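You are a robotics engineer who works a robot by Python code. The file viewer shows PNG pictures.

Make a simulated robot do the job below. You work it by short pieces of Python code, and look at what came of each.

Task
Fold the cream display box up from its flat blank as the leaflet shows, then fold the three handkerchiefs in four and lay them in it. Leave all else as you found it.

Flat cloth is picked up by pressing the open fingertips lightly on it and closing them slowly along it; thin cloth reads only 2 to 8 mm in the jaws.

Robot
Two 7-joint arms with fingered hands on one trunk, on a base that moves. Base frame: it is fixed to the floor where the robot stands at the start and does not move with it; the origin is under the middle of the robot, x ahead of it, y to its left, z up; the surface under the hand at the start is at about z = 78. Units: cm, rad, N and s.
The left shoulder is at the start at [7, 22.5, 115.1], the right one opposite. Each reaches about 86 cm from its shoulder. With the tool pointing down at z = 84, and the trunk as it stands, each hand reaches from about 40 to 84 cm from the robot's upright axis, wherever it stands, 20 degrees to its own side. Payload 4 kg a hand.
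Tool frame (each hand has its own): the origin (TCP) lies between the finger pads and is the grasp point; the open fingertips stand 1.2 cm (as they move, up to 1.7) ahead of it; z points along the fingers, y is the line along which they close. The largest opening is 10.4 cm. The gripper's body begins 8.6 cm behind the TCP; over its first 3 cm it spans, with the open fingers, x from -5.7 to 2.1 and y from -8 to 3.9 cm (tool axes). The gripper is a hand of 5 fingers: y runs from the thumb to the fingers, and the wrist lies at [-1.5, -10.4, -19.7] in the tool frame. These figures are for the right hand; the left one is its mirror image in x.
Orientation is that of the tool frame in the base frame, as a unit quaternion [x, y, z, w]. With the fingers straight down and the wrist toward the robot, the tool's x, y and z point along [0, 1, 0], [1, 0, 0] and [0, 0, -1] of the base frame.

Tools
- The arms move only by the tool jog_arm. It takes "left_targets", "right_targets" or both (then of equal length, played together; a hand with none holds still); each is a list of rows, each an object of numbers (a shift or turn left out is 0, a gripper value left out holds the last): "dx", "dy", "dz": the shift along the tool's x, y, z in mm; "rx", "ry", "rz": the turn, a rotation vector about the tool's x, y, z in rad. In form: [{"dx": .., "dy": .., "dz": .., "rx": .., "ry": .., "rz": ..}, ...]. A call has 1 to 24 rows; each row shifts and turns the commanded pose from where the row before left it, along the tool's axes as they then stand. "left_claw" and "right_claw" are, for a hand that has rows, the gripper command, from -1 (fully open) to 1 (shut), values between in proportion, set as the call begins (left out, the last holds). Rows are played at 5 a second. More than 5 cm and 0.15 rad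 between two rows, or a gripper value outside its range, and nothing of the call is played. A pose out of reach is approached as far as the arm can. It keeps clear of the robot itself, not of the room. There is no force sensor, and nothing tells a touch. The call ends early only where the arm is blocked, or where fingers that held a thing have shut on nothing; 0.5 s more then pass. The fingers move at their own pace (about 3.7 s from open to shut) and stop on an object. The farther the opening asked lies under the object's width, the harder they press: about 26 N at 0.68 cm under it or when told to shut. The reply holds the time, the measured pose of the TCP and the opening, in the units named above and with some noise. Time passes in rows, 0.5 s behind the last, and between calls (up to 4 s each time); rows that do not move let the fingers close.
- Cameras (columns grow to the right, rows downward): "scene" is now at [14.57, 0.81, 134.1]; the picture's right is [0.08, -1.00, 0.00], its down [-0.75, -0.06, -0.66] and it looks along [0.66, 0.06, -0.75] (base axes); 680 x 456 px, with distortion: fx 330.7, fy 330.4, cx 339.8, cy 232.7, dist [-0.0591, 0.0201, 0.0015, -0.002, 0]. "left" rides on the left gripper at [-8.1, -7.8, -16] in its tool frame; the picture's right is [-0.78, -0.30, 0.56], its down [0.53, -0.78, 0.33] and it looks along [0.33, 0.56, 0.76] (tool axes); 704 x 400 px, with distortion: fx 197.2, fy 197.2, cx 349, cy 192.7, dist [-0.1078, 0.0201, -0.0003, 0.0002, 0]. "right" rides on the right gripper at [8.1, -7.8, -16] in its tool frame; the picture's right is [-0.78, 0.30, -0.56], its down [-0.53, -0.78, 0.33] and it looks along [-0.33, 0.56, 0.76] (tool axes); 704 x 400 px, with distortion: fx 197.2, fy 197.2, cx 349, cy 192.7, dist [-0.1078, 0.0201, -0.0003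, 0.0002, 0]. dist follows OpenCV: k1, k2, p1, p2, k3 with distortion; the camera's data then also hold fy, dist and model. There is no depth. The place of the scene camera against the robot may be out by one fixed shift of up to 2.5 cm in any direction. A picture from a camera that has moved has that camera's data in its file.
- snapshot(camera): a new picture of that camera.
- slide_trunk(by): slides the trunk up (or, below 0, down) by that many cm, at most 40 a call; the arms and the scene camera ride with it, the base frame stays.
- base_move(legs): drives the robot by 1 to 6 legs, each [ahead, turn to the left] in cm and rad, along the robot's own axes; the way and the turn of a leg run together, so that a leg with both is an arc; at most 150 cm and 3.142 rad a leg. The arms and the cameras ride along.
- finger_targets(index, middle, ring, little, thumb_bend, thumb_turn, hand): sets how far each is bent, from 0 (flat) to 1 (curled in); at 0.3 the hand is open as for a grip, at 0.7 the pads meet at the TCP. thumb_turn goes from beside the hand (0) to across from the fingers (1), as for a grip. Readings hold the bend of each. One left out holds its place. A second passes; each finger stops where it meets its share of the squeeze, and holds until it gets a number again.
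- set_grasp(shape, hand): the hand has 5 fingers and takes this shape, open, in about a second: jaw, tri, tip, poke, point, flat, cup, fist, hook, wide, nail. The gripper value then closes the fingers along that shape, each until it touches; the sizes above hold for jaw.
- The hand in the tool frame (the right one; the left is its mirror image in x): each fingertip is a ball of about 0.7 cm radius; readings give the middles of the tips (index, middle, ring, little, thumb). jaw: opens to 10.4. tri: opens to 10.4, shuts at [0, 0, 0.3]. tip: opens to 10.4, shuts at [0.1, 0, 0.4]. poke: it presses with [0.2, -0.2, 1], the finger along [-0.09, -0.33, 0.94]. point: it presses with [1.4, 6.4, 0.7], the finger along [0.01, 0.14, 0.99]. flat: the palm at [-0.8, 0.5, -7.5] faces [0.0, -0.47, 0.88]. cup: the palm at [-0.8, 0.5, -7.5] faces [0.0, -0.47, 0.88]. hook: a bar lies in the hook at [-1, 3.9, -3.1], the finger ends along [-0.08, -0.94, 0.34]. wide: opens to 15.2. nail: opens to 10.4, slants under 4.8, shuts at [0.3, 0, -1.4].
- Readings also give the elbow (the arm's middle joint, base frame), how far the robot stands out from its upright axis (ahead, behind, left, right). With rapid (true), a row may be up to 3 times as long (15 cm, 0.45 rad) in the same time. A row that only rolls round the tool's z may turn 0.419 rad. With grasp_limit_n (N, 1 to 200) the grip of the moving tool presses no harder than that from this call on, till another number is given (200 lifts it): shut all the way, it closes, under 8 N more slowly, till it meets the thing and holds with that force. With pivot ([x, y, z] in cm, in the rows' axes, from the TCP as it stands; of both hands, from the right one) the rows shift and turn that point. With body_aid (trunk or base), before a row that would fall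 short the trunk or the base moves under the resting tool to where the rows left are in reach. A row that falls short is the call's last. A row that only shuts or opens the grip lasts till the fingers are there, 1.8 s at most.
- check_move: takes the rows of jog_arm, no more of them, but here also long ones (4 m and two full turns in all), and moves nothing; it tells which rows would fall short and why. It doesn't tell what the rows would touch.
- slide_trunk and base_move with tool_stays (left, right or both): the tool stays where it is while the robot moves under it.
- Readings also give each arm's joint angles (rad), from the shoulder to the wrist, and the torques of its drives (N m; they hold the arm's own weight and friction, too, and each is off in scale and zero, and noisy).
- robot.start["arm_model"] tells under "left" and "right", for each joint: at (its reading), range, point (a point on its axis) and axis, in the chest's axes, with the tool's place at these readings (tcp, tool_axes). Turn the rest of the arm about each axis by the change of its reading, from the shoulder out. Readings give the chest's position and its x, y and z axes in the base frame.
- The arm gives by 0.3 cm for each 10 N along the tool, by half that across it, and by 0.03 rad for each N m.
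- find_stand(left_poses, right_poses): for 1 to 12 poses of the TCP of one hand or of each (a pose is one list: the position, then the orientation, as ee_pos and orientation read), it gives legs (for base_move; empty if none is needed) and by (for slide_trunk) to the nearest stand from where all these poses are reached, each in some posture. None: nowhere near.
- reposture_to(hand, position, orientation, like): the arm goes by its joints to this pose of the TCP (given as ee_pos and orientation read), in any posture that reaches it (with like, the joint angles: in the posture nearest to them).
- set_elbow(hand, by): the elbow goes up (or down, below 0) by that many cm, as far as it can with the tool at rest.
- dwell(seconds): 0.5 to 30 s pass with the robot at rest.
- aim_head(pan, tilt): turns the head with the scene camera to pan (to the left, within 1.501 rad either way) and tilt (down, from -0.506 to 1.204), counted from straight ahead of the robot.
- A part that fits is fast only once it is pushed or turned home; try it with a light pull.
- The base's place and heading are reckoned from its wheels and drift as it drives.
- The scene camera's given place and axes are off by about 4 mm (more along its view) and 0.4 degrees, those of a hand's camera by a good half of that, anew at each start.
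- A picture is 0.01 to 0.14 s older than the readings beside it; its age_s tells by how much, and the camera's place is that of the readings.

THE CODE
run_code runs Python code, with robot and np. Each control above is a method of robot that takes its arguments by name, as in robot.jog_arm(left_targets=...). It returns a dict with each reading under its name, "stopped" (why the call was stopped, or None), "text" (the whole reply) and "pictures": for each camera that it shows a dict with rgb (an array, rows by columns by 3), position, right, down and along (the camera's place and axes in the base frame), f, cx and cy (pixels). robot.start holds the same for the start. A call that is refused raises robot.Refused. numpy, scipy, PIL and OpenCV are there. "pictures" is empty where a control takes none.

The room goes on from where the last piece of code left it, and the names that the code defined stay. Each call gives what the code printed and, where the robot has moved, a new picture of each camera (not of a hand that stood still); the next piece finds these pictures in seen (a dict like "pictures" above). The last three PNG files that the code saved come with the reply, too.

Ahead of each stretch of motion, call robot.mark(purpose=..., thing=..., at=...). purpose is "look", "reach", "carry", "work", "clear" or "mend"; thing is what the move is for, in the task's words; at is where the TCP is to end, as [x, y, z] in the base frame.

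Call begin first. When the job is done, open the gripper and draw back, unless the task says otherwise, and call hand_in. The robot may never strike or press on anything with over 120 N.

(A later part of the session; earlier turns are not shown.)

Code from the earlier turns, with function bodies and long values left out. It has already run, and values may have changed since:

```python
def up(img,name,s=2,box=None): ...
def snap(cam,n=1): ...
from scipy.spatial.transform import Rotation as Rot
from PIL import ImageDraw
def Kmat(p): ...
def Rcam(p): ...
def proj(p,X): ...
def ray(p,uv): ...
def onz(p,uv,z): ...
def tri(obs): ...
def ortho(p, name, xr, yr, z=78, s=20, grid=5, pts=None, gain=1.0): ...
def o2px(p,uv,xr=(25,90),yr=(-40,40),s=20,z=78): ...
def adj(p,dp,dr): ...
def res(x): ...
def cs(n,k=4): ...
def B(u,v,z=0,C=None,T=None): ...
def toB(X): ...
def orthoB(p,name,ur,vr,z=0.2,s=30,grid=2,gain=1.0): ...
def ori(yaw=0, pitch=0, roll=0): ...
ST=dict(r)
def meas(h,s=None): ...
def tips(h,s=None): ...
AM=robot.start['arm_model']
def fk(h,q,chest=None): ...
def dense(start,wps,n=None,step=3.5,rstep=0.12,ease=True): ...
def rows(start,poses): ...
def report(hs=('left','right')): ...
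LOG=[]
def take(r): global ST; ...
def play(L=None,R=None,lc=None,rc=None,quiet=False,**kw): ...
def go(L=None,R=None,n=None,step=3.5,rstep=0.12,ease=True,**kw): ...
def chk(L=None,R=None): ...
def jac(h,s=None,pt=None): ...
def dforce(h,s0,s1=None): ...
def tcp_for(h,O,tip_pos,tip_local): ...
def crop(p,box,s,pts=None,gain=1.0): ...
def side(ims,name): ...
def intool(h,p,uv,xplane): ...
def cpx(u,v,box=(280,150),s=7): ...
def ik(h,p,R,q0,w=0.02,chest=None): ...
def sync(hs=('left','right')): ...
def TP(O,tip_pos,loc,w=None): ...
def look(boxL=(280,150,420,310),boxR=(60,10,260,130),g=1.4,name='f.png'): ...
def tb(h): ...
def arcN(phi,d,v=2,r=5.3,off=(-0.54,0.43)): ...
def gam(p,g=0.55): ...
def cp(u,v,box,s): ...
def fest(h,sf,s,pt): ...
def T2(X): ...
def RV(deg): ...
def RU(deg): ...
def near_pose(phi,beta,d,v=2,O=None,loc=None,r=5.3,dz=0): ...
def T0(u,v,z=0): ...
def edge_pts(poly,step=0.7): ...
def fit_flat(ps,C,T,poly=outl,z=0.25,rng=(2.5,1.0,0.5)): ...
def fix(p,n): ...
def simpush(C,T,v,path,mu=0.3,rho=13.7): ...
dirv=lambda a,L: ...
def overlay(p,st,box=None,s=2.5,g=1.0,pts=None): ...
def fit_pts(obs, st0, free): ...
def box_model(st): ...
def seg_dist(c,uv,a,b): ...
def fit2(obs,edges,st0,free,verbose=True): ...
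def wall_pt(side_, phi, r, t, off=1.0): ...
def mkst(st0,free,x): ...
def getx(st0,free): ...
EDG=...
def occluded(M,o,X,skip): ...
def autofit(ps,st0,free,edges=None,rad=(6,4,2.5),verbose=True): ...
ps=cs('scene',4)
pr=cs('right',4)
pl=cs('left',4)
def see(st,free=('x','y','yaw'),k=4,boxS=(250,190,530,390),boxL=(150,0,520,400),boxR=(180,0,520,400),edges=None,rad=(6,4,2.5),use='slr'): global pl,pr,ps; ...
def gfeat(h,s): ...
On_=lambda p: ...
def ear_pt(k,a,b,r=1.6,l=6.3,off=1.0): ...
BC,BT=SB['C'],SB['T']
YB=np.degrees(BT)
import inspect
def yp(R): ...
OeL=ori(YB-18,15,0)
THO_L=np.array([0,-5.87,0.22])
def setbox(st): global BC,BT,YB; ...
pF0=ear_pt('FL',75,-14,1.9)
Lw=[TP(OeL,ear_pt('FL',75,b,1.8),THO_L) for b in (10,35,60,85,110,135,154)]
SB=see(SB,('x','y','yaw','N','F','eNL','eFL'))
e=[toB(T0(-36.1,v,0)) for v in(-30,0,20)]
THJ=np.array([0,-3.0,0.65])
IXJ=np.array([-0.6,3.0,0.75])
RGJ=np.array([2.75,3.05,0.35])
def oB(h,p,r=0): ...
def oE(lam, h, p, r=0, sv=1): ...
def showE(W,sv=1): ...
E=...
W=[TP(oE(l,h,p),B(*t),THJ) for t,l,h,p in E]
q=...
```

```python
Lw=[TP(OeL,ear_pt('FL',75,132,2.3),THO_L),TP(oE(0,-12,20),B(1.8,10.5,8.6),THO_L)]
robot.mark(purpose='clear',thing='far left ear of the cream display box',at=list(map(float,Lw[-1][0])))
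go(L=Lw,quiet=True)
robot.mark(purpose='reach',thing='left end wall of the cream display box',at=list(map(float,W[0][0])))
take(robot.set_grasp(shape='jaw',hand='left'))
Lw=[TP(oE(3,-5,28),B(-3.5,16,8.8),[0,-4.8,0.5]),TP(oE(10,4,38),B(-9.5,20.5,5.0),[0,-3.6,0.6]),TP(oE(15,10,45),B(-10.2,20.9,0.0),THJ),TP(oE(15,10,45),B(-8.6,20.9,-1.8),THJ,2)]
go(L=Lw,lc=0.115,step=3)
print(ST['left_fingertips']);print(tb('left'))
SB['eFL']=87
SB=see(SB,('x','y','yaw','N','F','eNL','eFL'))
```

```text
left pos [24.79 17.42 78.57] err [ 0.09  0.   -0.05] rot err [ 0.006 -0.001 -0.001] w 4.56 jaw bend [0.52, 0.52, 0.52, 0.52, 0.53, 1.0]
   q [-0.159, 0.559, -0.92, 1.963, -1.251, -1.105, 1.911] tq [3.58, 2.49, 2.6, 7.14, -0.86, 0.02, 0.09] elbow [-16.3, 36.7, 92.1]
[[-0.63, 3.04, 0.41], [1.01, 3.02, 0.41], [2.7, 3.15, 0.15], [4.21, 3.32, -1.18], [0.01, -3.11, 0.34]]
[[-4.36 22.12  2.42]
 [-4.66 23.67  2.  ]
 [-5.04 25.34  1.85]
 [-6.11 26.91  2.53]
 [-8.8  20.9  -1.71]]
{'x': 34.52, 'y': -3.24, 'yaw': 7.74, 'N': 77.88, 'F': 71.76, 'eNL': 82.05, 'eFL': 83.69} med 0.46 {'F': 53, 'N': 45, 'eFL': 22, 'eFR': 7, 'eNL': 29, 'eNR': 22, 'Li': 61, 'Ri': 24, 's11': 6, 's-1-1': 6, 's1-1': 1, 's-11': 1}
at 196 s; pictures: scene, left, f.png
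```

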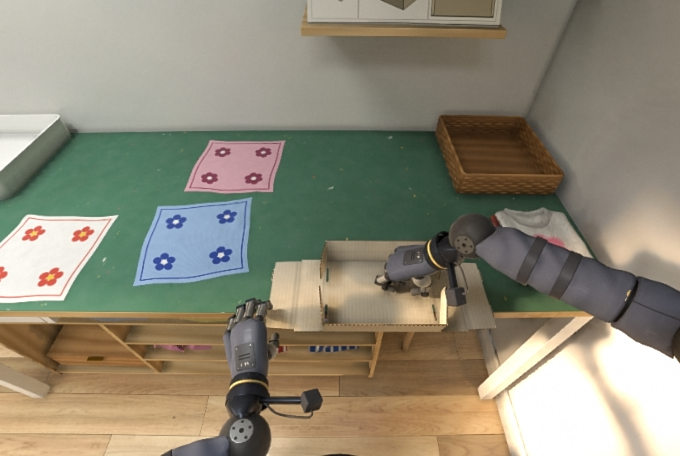

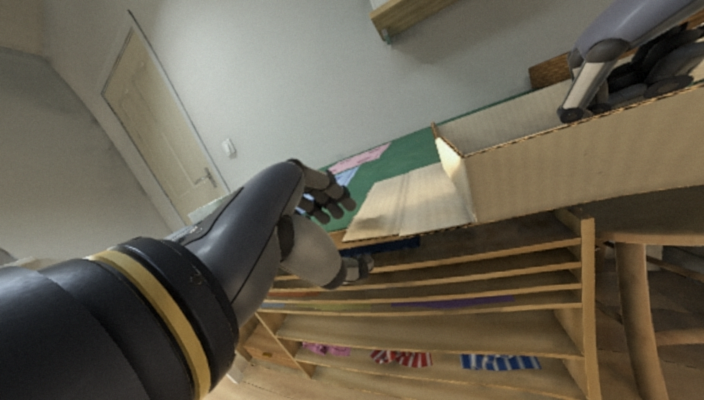

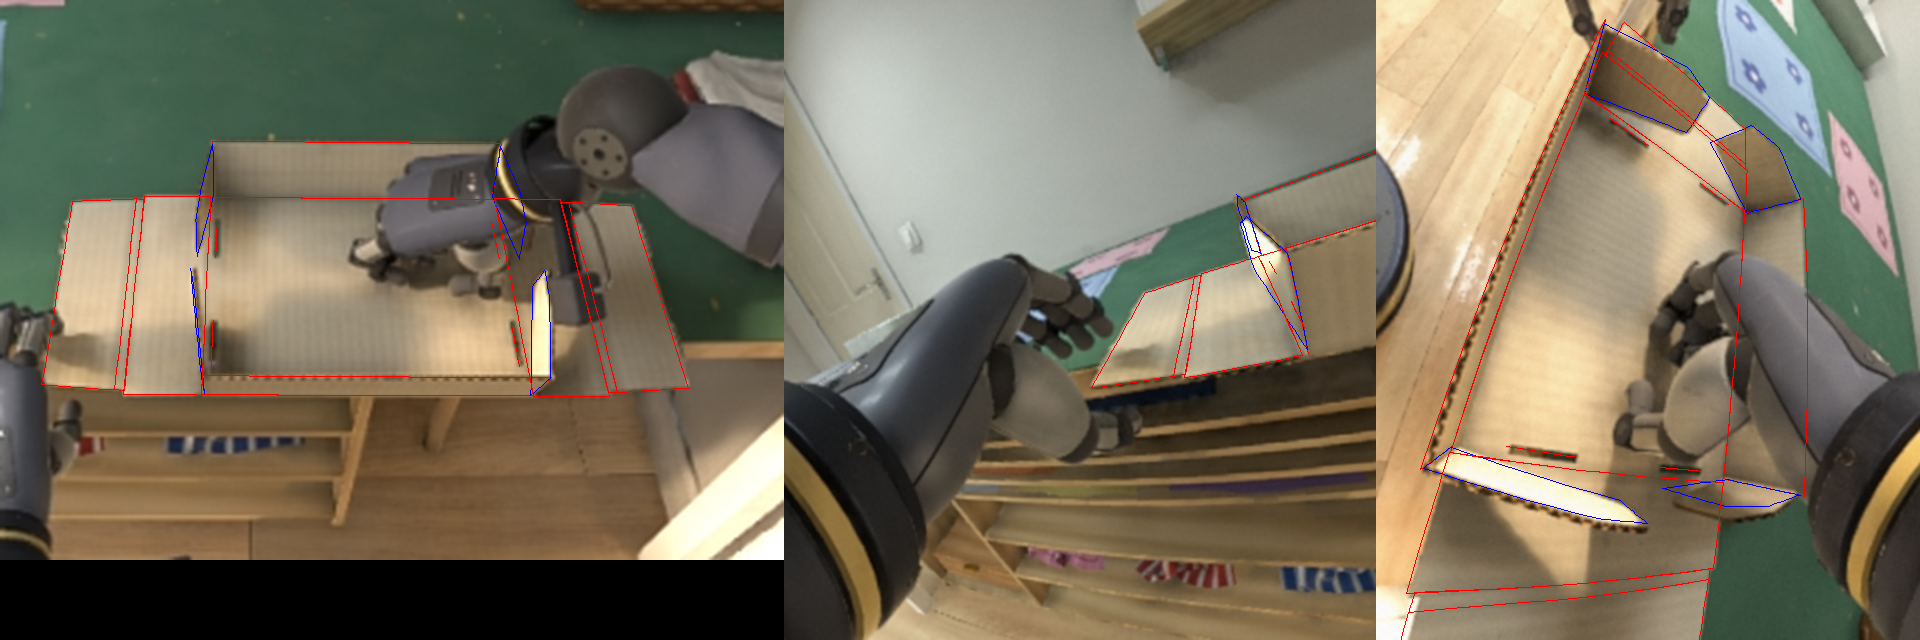

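```python
setbox(SB)
THJ=np.array([0,-3.11,0.34]); IXJ=np.array([-0.63,3.04,0.41]); MDJ=np.array([1.01,3.02,0.41]); RGJ=np.array([2.7,3.15,0.15])
E=[((-6.3,20.7,-1.5),15,10,45),((-5.8,20.5,2.0),27,10,45),((-5.0,19.3,4.3),35,10,45),((-4.4,17.3,5.6),35,10,45)]
W=[TP(oE(l,h,p),B(*t),THJ) for t,l,h,p in E]
robot.mark(purpose='work',thing='left end wall of the cream display box',at=list(map(float,W[-1][0])))
go(L=W,step=2.0)
print(tb('left'))
SB.update(L=45,Lb=12,Li=12)
print(EDG)
SB=see(SB,('L','Lb','Li'))
```

```text
left pos [29.56 15.28 85.39] err [ 0.04  0.04 -0.01] rot err [ 0.008 -0.004 -0.007] w 4.46 jaw bend [0.52, 0.52, 0.52, 0.52, 0.53, 1.0]
   q [-0.063, 0.538, -0.84, 2.105, -0.977, -1.04, 1.965] tq [5.37, 2.14, 3.17, 7.67, -1.08, 0.55, 0.16] elbow [-13.4, 36.6, 91.6]
[[ 0.09 19.89  9.05]
 [-0.2  21.21  8.12]
 [-0.57 22.73  7.41]
 [-1.62 24.45  7.51]
 [-4.27 17.43  5.68]]
[('F', 1, 2), ('N', 1, 2), ('eFL', 1, 2), ('eFL', 2, 3), ('eFL', 3, 4), ('eFR', 1, 2), ('eFR', 2, 3), ('eFR', 3, 4), ('eNL', 1, 2), ('eNL', 2, 3), ('eNL', 3, 4), ('eNR', 1, 2), ('eNR', 2, 3), ('eNR', 3, 4), ('Li', 0, 1), ('Li', 1, 2), ('Li', 2, 3), ('Ri', 0, 1), ('Ri', 1, 2), ('Ri', 2, 3), ('s11', 0, 1), ('s1-1', 0, 1), ('s-11', 0, 1), ('s-1-1', 0, 1)]
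{'L': 54.12, 'Lb': 1.32, 'Li': 4.18} med 0.55 {'F': 52, 'N': 54, 'eFL': 14, 'eFR': 6, 'eNR': 18, 'Li': 61, 'Ri': 28, 's-1-1': 4, 'eNL': 7}
at 198 s; pictures: scene, left, f.png
```

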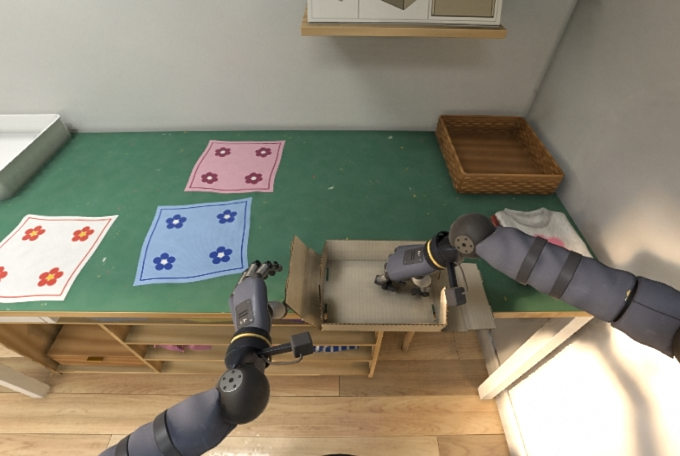

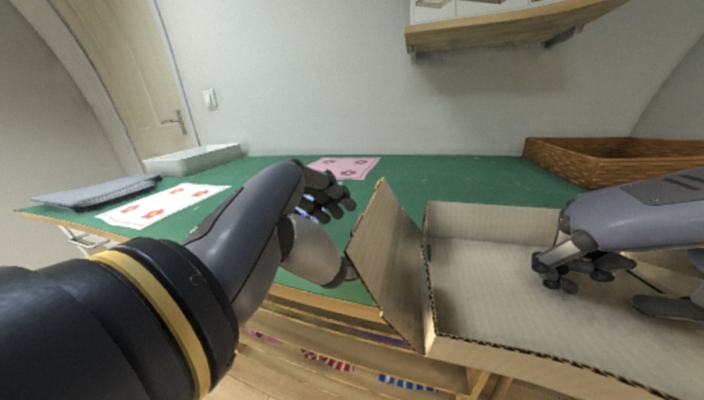

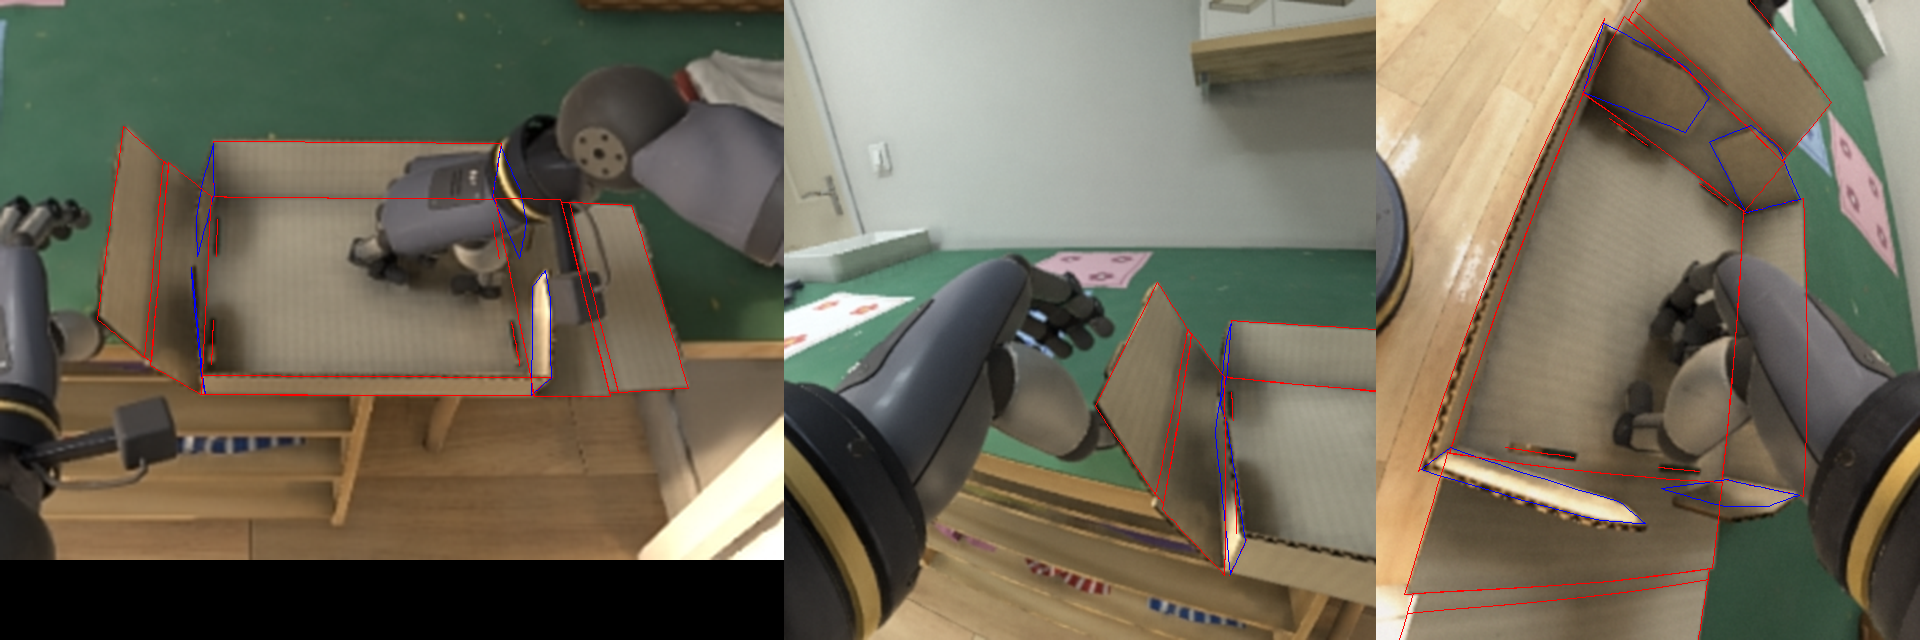

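```python
E=[((-3.9,15.2,5.9),30,8,45),((-3.3,13.6,5.3),16,0,45),((-2.8,12.8,4.9),0,-16,45),((-2.2,12.45,4.8),0,-45,45)]
W=[TP(oE(l,h,p),B(*t),THJ) for t,l,h,p in E]
robot.mark(purpose='work',thing='left end wall of the cream display box',at=list(map(float,W[-1][0])))
go(L=W,step=2.0)
print(tb('left'))
SB.update(L=92,Lb=20,Li=20,eNL=90,eFL=90)
SB=see(SB,('L','Lb','Li'))
```

```text
left pos [32.23  7.67 85.3 ] err [0.01 0.05 0.06] rot err [-0.002 -0.003  0.007] w 4.62 jaw bend [0.52, 0.52, 0.52, 0.52, 0.52, 1.0]
   q [0.337, 0.77, -1.051, 1.936, -0.887, -0.209, 1.587] tq [6.62, 3.35, 3.82, 6.52, -0.12, 0.8, 0.18] elbow [-4.7, 44.0, 97.6]
[[ 0.49  8.96  9.17]
 [ 1.63 10.14  9.15]
 [ 2.75 11.4   9.43]
 [ 3.22 13.06 10.49]
 [-2.19 12.54  4.82]]
{'L': 98.44, 'Lb': 8.99, 'Li': 26.16} med 0.5 {'F': 28, 'N': 57, 'eFL': 8, 'eFR': 6, 'eNL': 15, 'eNR': 27, 'Li': 36, 'Ri': 35, 's-1-1': 4}
at 201 s; pictures: scene, left, f.png
```

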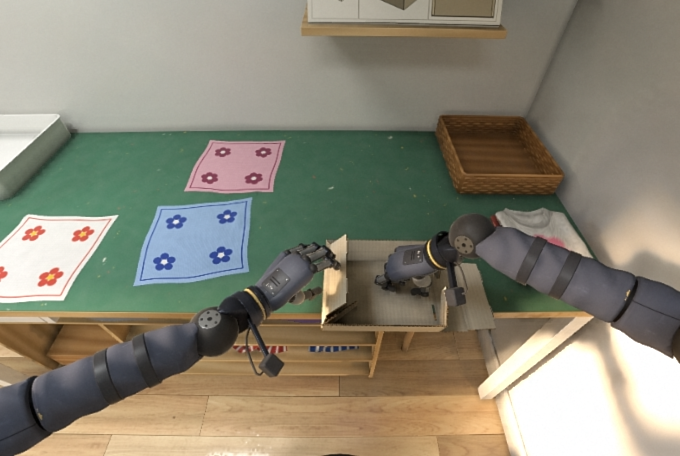

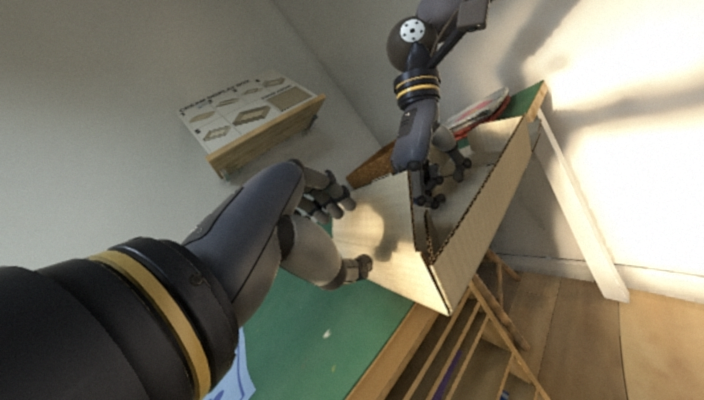

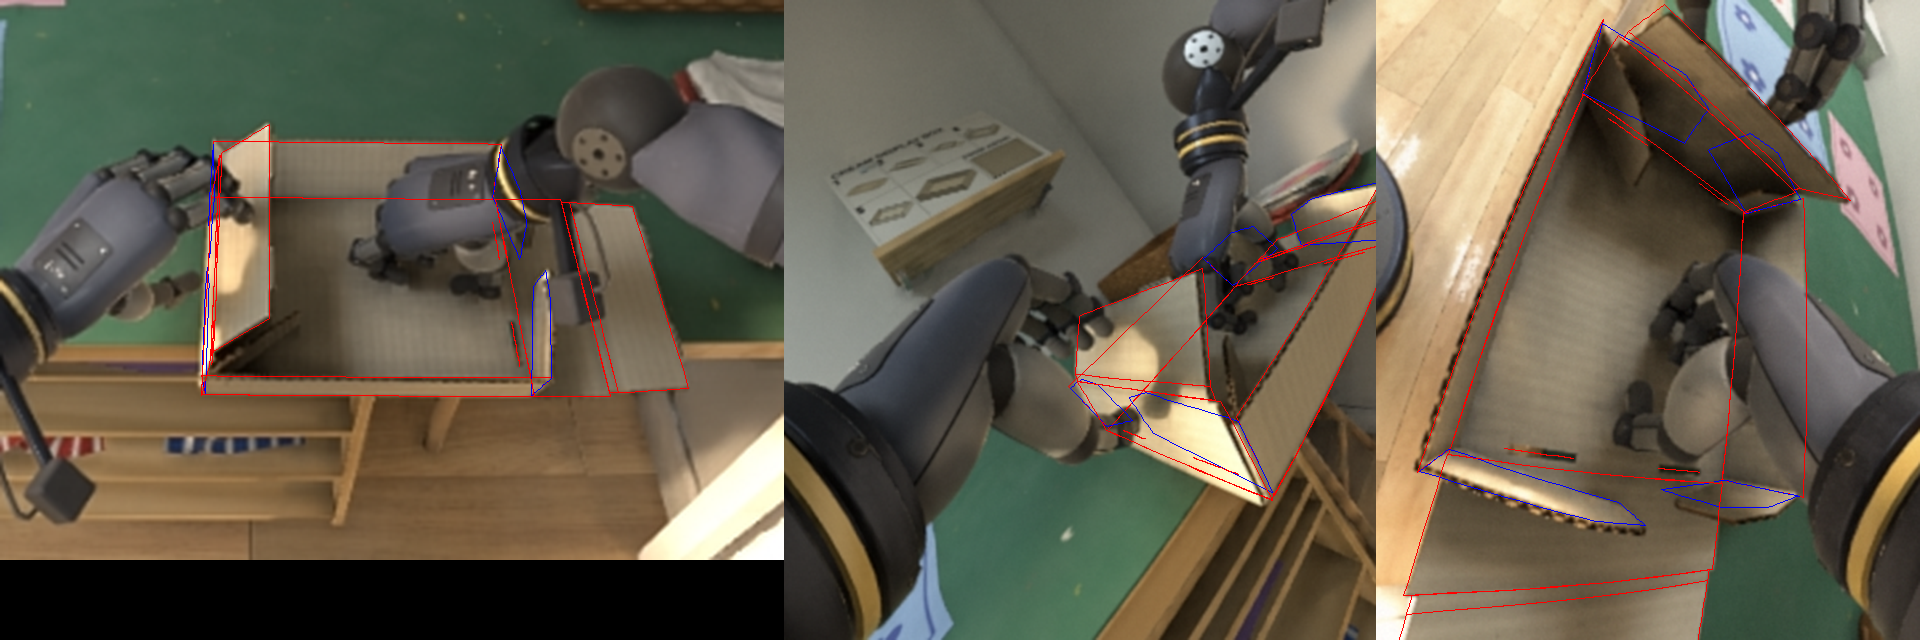

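```python
SB.update(eNL=130,eFL=125)
EDG2=EDG+[('L',0,1),('L',2,3),('L',3,0),('Lb',1,2)]
st=autofit([ps,pl,pr],SB,['x','y','yaw','z','L','Lb','Li','eNL','eFL','N','F'],EDG2,(5,3,2))
side([overlay(ps,st,(290,220,390,340),6,0.7),overlay(pl,st,(320,150,500,330),4,0.8),overlay(pr,st,(290,0,490,170),4,0.6)],'f.png')
side([overlay(ps,None,(290,220,390,340),6,0.7),overlay(pl,None,(320,150,500,330),4,0.8),overlay(pr,None,(290,0,490,170),4,0.6)],'c.png')
```

```text
{'x': 34.83, 'y': -3.16, 'yaw': 7.18, 'z': -0.13, 'L': 99.01, 'Lb': 16.24, 'Li': 16.37, 'eNL': 123.77, 'eFL': 123.1, 'N': 73.19, 'F': 73.13} med 0.47 {'F': 28, 'N': 62, 'eFL': 4, 'eFR': 4, 'eNL': 7, 'eNR': 28, 'Li': 41, 'Ri': 38, 's-1-1': 1, 'L': 29, 'Lb': 17}
at 201 s; pictures: none, as the robot has not moved
```

```python
import os
side([overlay(ps,st,(290,220,390,340),6,0.7),overlay(pl,st,(320,150,500,330),4,0.8),overlay(pr,st,(290,0,490,170),4,0.6)],'f2.png')
side([overlay(ps,None,(290,220,390,340),6,0.7),overlay(pl,None,(320,150,500,330),4,0.8),overlay(pr,None,(290,0,490,170),4,0.6)],'c2.png')
print(os.path.abspath('c2.png'))
```

```text
/workdir/runs/start0/c2.png
at 201 s; pictures: none, as the robot has not moved
```

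View /workdir/runs/start0/c2.png

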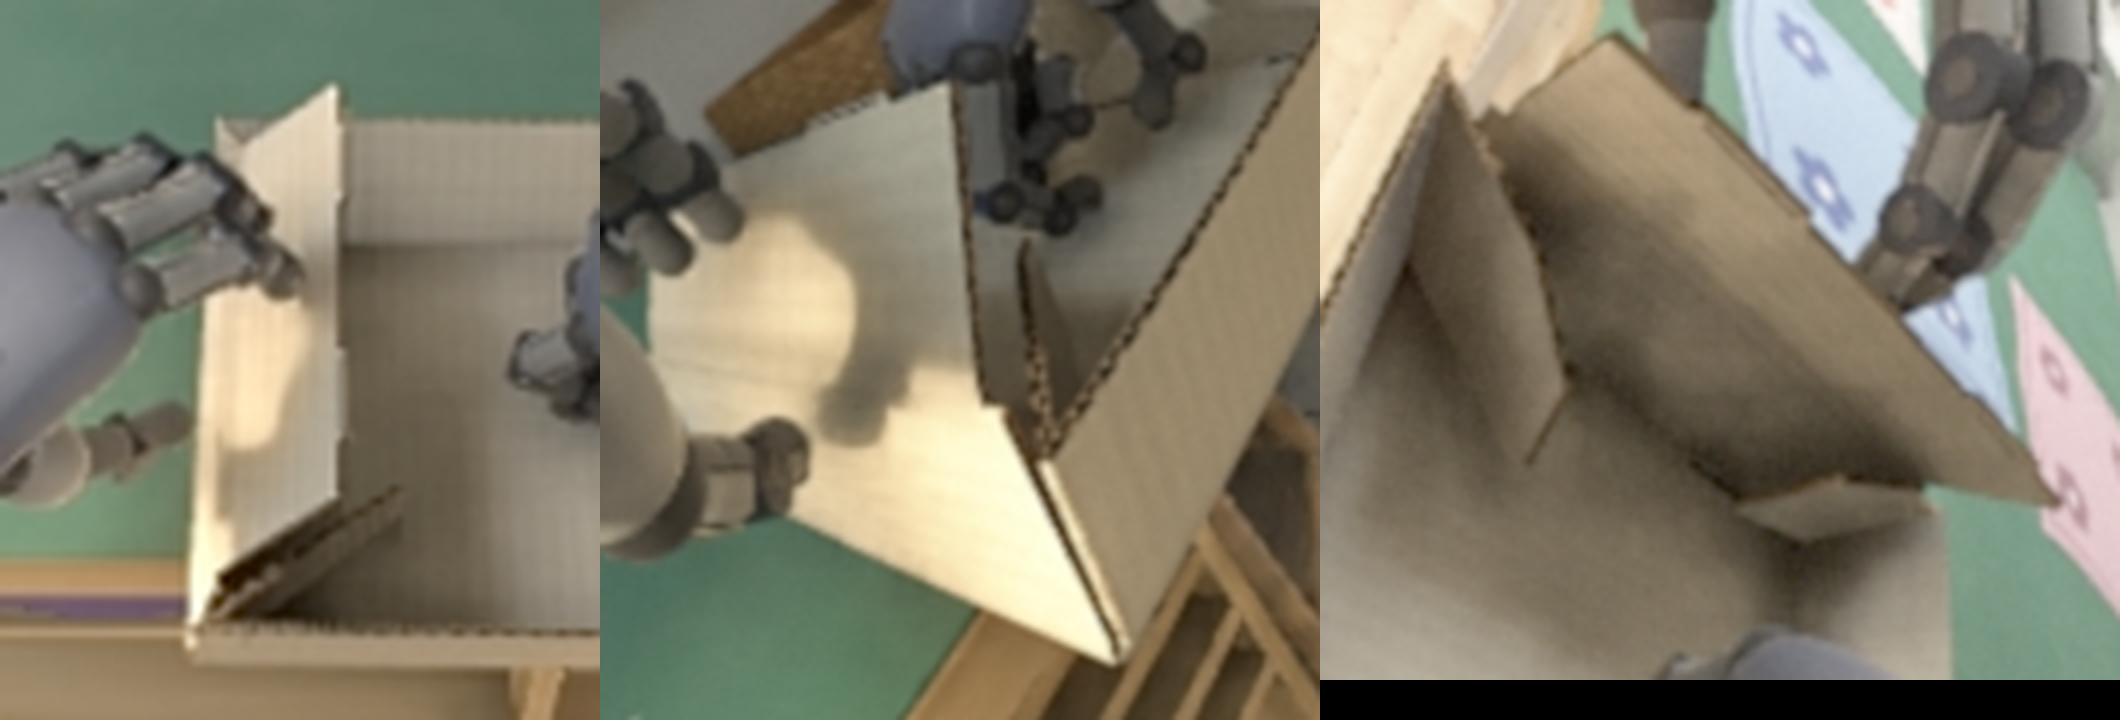

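View /workdir/runs/start0/f2.png

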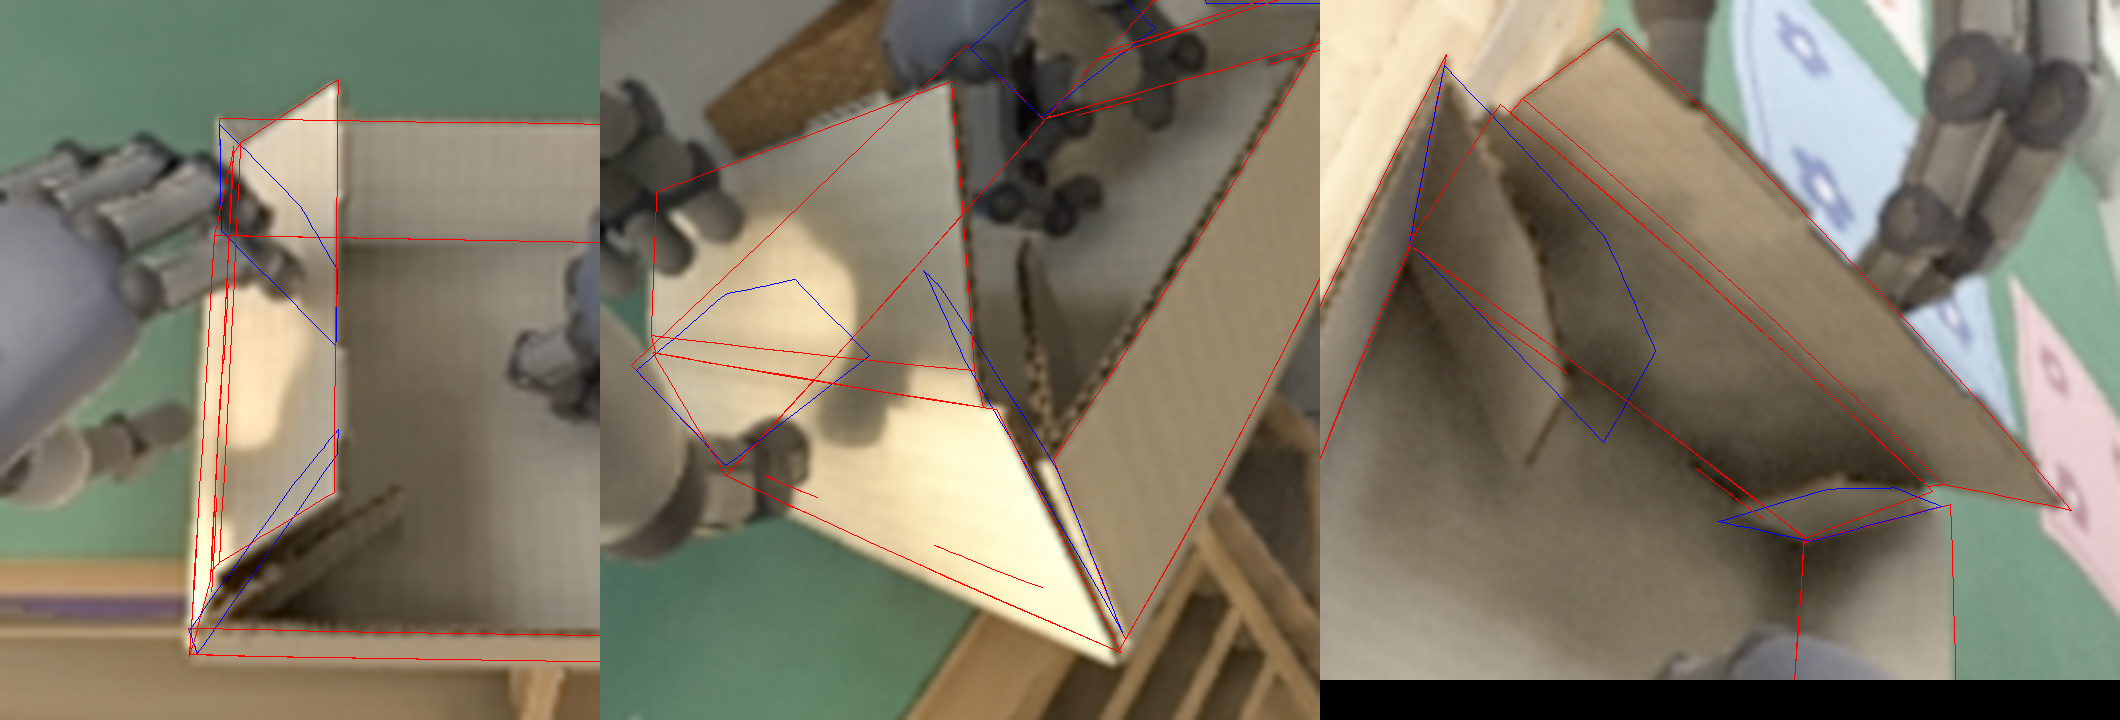

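```python
W=[TP(oE(0,-68,42),B(0.0,8.55,8.4),IXJ),TP(oE(0,-88,38),B(-0.6,8.15,7.5),IXJ)]
showE(W)
robot.mark(purpose='work',thing='left inner wall of the cream display box',at=list(map(float,W[-1][0])))
go(L=W,step=2.0)
print(tb('left'))
SB.update(L=92,Lb=38,Li=38,eNL=100,eFL=100)
SB=see(SB,('L','Lb','Li'),edges=EDG2)
side([overlay(ps,None,(290,220,390,340),5.5,0.7),overlay(pl,None,(300,150,480,330),3.6,0.8),overlay(pr,None,(290,0,490,170),3.5,0.6)],'c.png')
```

```text
th [-1.1 13.1  4.3] ix [0.  8.5 8.4] rg [3.1 9.9 8.7] wr [-7. 31. 14.]
th [-0.1 13.1  3.8] ix [-0.6  8.1  7.5] rg [2.7 8.3 7.8] wr [ 1. 31. 15.]
left pos [32.99  7.58 84.14] err [-0.01  0.1   0.19] rot err [-0.003  0.001 -0.001] w 4.59 jaw bend [0.52, 0.52, 0.52, 0.52, 0.52, 1.0]
   q [0.688, 0.656, -1.08, 1.442, -0.822, 0.84, 1.541] tq [10.63, 3.24, 4.29, 3.82, 0.13, 0.47, 0.1] elbow [4.5, 42.2, 100.3]
[[-0.6   8.26  7.7 ]
 [ 1.04  8.33  7.68]
 [ 2.73  8.45  7.97]
 [ 4.22  9.19  9.11]
 [-0.1  13.2   3.93]]
{'L': 90.16, 'Lb': 15.84, 'Li': 59.1} med 0.73 {'F': 27, 'N': 27, 'eFL': 3, 'eFR': 8, 'eNL': 3, 'eNR': 23, 'Li': 25, 'Ri': 30, 's-1-1': 6, 'L': 9, 'Lb': 14}
at 203 s; pictures: scene, left, f.png, c.png
```

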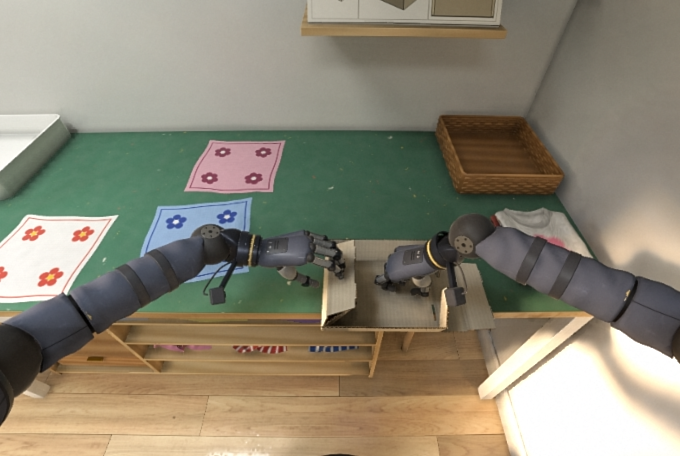

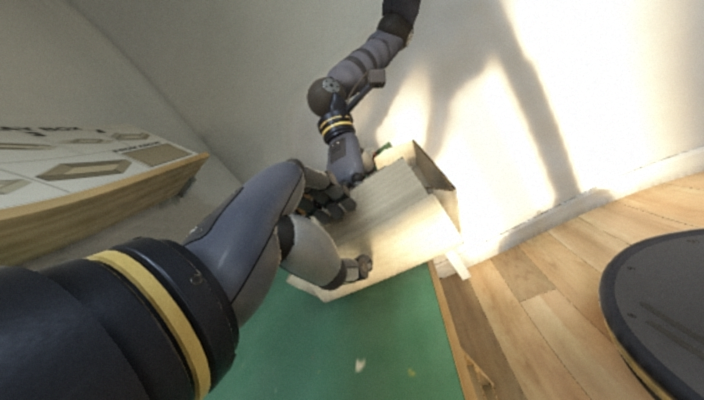

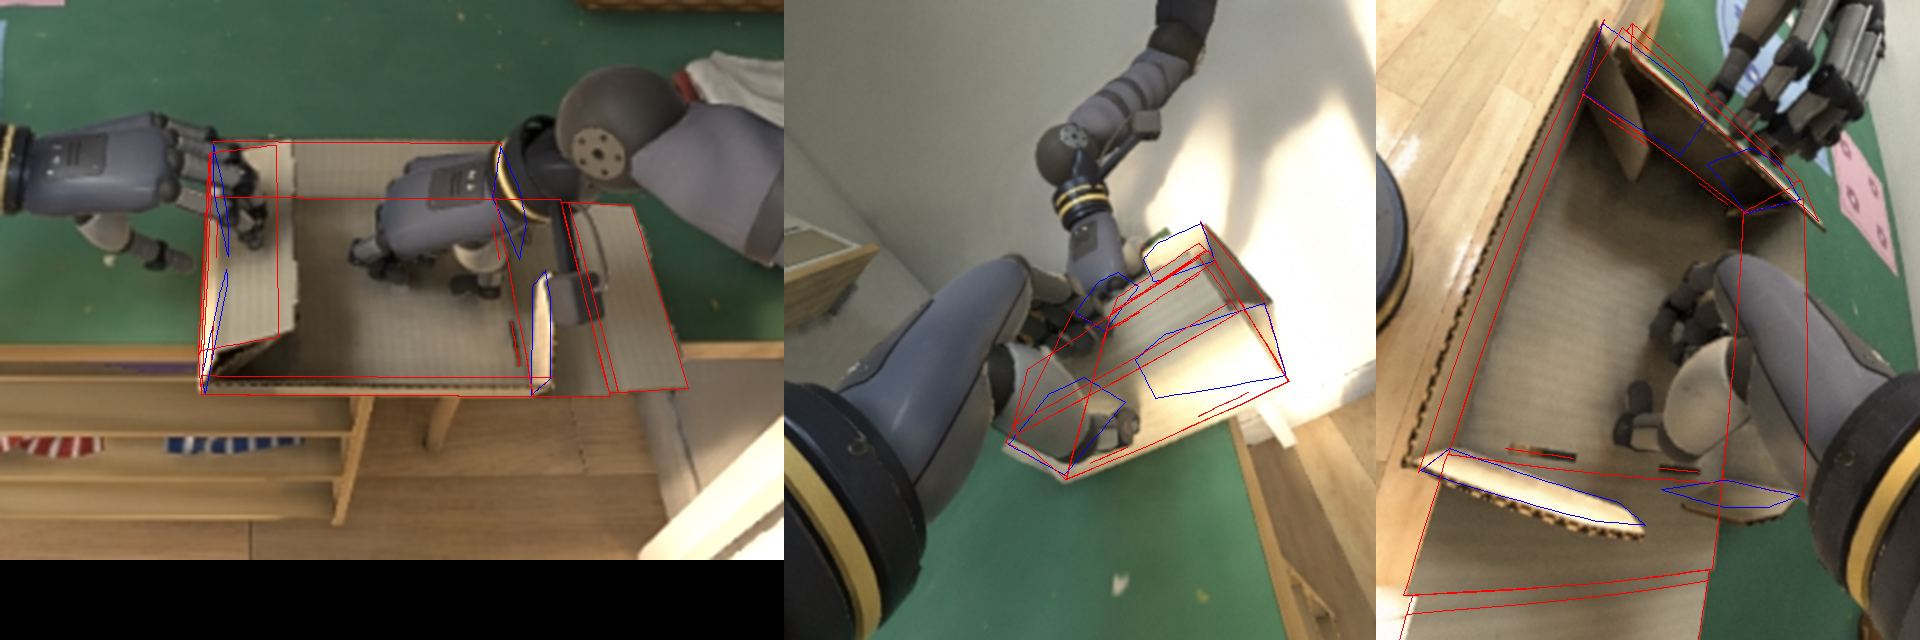

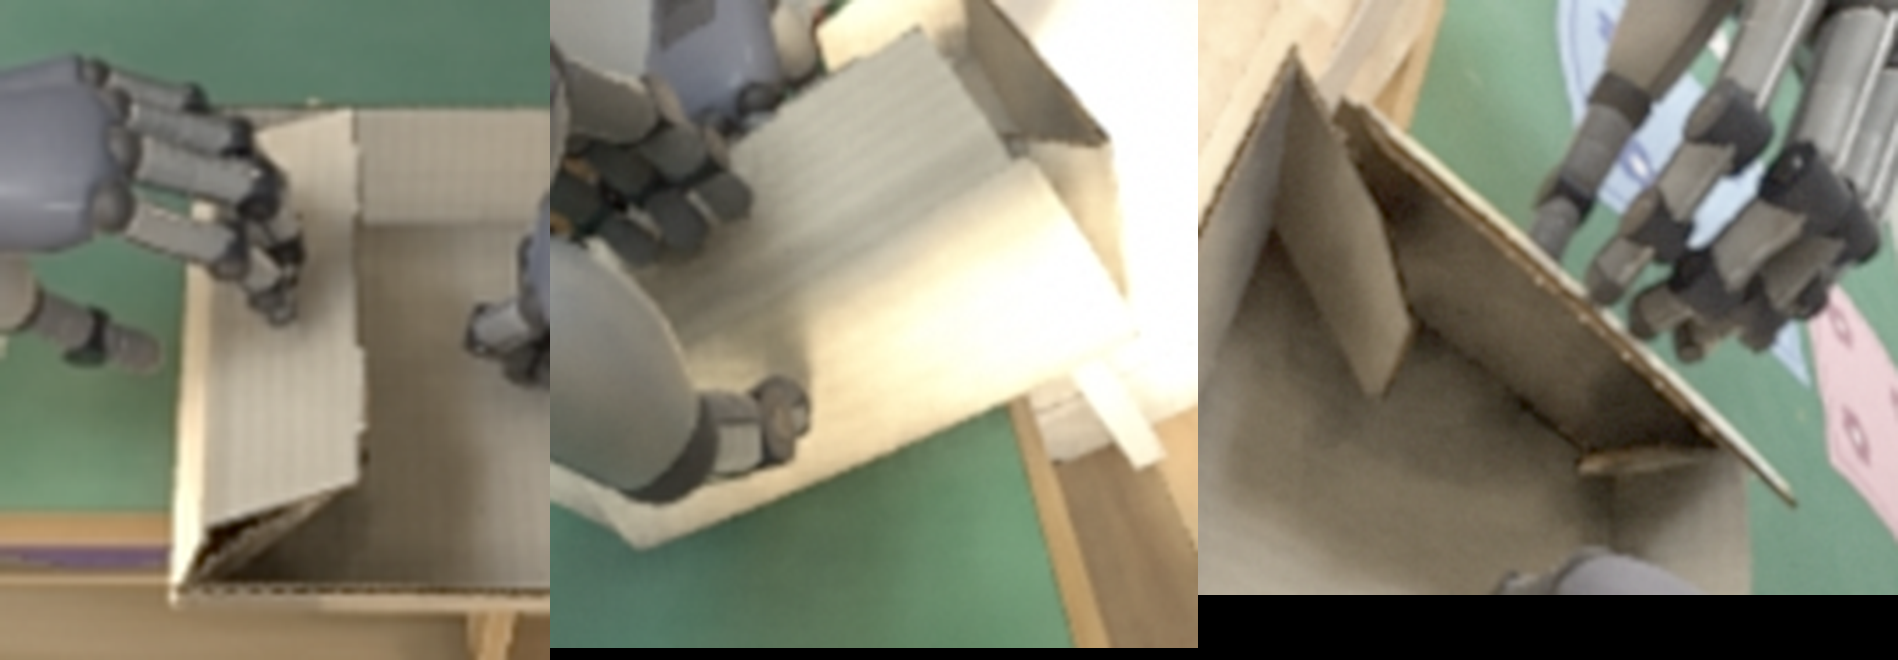

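```python
st=dict(SB);st.update(L=103,Lb=28,Li=30,eNL=140,eFL=135,N=68,F=68)
st=autofit([ps,pl,pr],st,['x','y','yaw','L','Lb','Li','eNL','eFL','N','F'],EDG2,(5,3,2))
side([overlay(ps,st,(290,220,390,340),5.5,0.7),overlay(pl,st,(300,130,490,320),3.4,0.8),overlay(pr,st,(290,0,490,170),3.5,0.6)],'c.png')
for k in('L','Lb','Li','eNL','eFL'): print(k,np.array([toB(x) for x in box_model(st)[k]]).round(2).tolist())
print(dforce('left',LOG[-2]))
```

```text
{'x': 34.74, 'y': -3.15, 'yaw': 7.32, 'L': 103.16, 'Lb': 60.55, 'Li': -13.27, 'eNL': 126.36, 'eFL': 126.31, 'N': 70.23, 'F': 71.74} med 0.44 {'F': 24, 'N': 63, 'eFR': 4, 'eNL': 9, 'eNR': 30, 'Li': 49, 'Ri': 27, 's-1-1': 2, 'L': 27, 'Lb': 18, 'eFL': 3}
L [[8.82, 11.49, 0.25], [8.81, 10.27, 5.46], [-8.19, 10.4, 5.46], [-8.18, 11.61, 0.25]]
Lb [[8.51, 10.27, 5.46], [8.5, 9.65, 5.64], [-7.9, 9.77, 5.64], [-7.89, 10.39, 5.46]]
Li [[8.5, 9.65, 5.64], [8.17, 5.22, 8.16], [-7.63, 5.33, 8.16], [-7.9, 9.77, 5.64]]
eNL [[-8.22, 11.36, 0.49], [-2.23, 6.61, 2.65], [-3.35, 6.61, 5.76], [-5.56, 8.05, 6.23], [-9.84, 11.38, 5.0]]
eFL [[8.84, 11.24, 0.49], [2.73, 6.58, 2.49], [3.76, 6.57, 5.63], [5.98, 7.97, 6.16], [10.35, 11.23, 5.05]]
[-7.7  0.7  1.1]
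at 203 s; pictures: c.png
```

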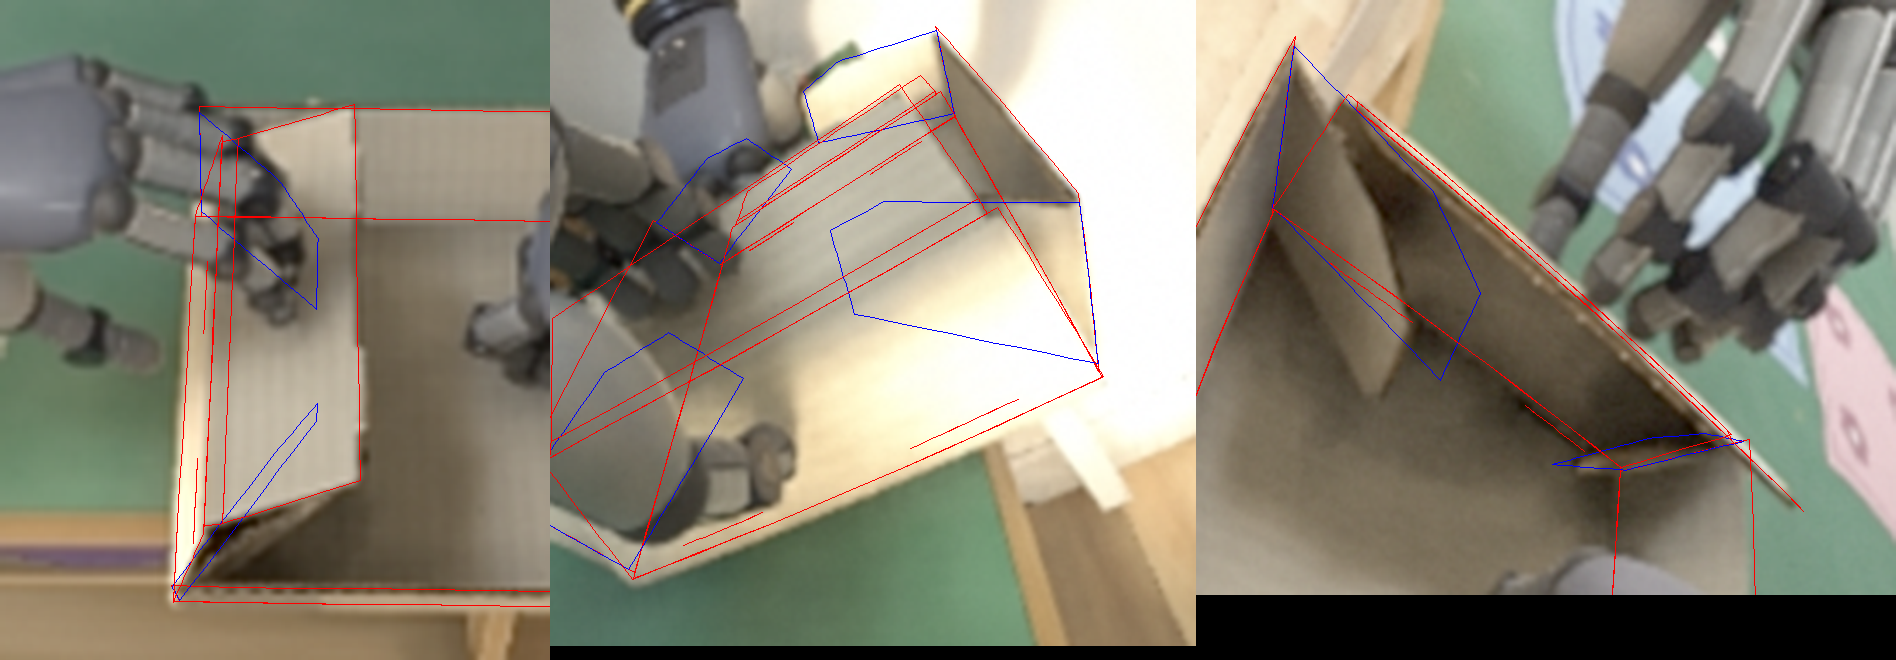

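```python
SB=st
ps8=cs('scene',10);pr8=cs('right',10);pl8=cs('left',10)
def gridcrop(p,box,s,g=0.7,pts=None,st=10):
    im=crop(gam(p,g),box,s,pts); d=ImageDraw.Draw(im)
    for x in range(int(np.ceil(box[0]/st)*st),box[2],st): d.line([(x+.5-box[0])*s,0,(x+.5-box[0])*s,8],fill=(255,255,0)); d.text(((x+.5-box[0])*s+2,8),str(x),fill=(255,255,0))
    for y in range(int(np.ceil(box[1]/st)*st),box[3],st): d.line([0,(y+.5-box[1])*s,8,(y+.5-box[1])*s],fill=(255,255,0)); d.text((10,(y+.5-box[1])*s-5),str(y),fill=(255,255,0))
    return im
T_=tips('left')
side([gridcrop(ps8,(270,225,360,300),10,pts=T_),gridcrop(pr8,(380,0,490,110),8,pts=T_)],'c.png')
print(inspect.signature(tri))
```

```text
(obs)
at 203 s; pictures: c.png
```

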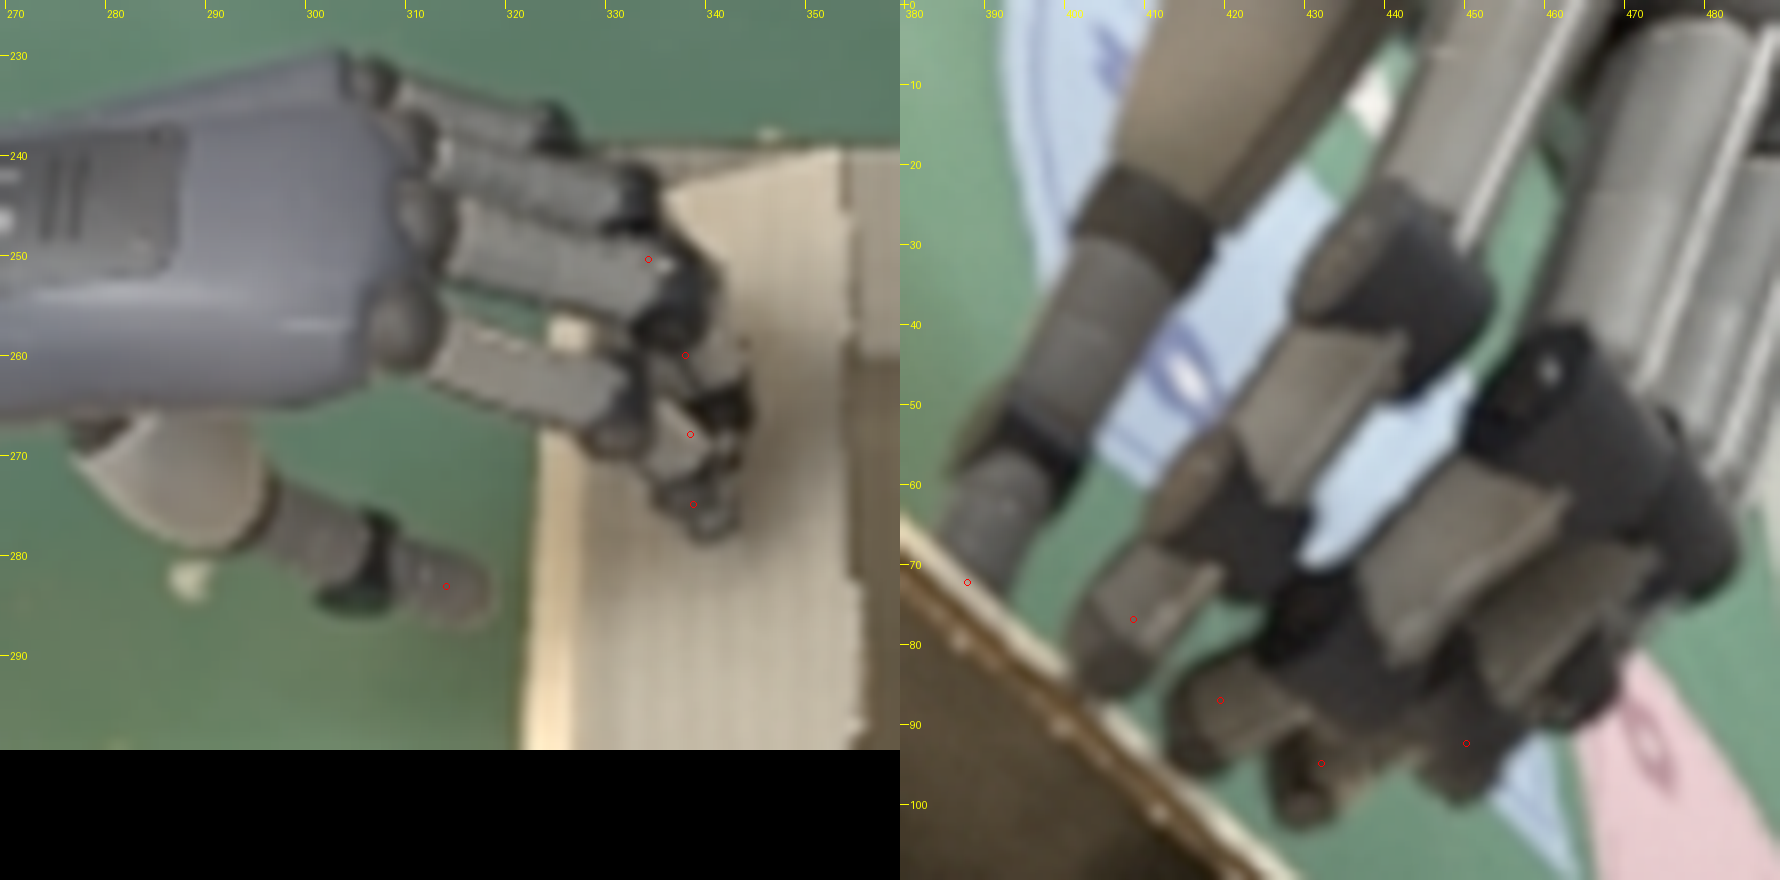

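```python
p,O=meas('left')
for nm,a,b in [('iPIP',(330.5,265),(441,36)),('iDIP',(338,272.5),(420.5,64)),('itip',(339,275),(408.5,77)),('mPIP',(335.5,255),(463,52)),('mDIP',(341.5,266),(436,80)),('mtip',(338.6,268),(419,87)),('tIP',(306,280.5),(396,54)),('tMCP',(295,276),(410,29))]:
    X=tri([(ps8,a),(pr8,b)])
    X0=X[0] if isinstance(X,tuple) else X
    print(nm,toB(X0).round(2),O.inv().apply(X0-p).round(2),X[1] if isinstance(X,tuple) else '')
```

```text
iPIP [-0.95  9.77 11.39] [-0.93  4.13 -3.43] [array([0., 0.]), array([0., 0.])]
iDIP [-0.91  8.39  9.15] [-0.94  3.83 -0.82] [array([ 0.1, -0.6]), array([-1.2, -0.4])]
itip [-0.62  8.22  7.7 ] [-0.65  3.07  0.43] [array([-0., -0.]), array([0., 0.])]
mPIP [ 0.89  8.86 12.12] [ 0.87  5.35 -3.41] [array([ 0.2, -0.4]), array([-1. , -0.3])]
mDIP [0.68 7.67 9.38] [ 0.62  4.58 -0.52] [array([ 0.5, -1.7]), array([-3.5, -1.3])]
mtip [1.01 8.32 7.67] [0.98 3.01 0.43] [array([-0. ,  0.1]), array([0.2, 0.1])]
tIP [-0.47 14.7   5.46] [-0.28 -3.4  -1.81] [array([ 0., -0.]), array([-0., -0.])]
tMCP [-0.82 16.6   7.66] [-0.57 -3.54 -4.72] [array([ 0.1, -0.5]), array([-0.7, -0.2])]
at 203 s; pictures: none, as the robot has not moved
```

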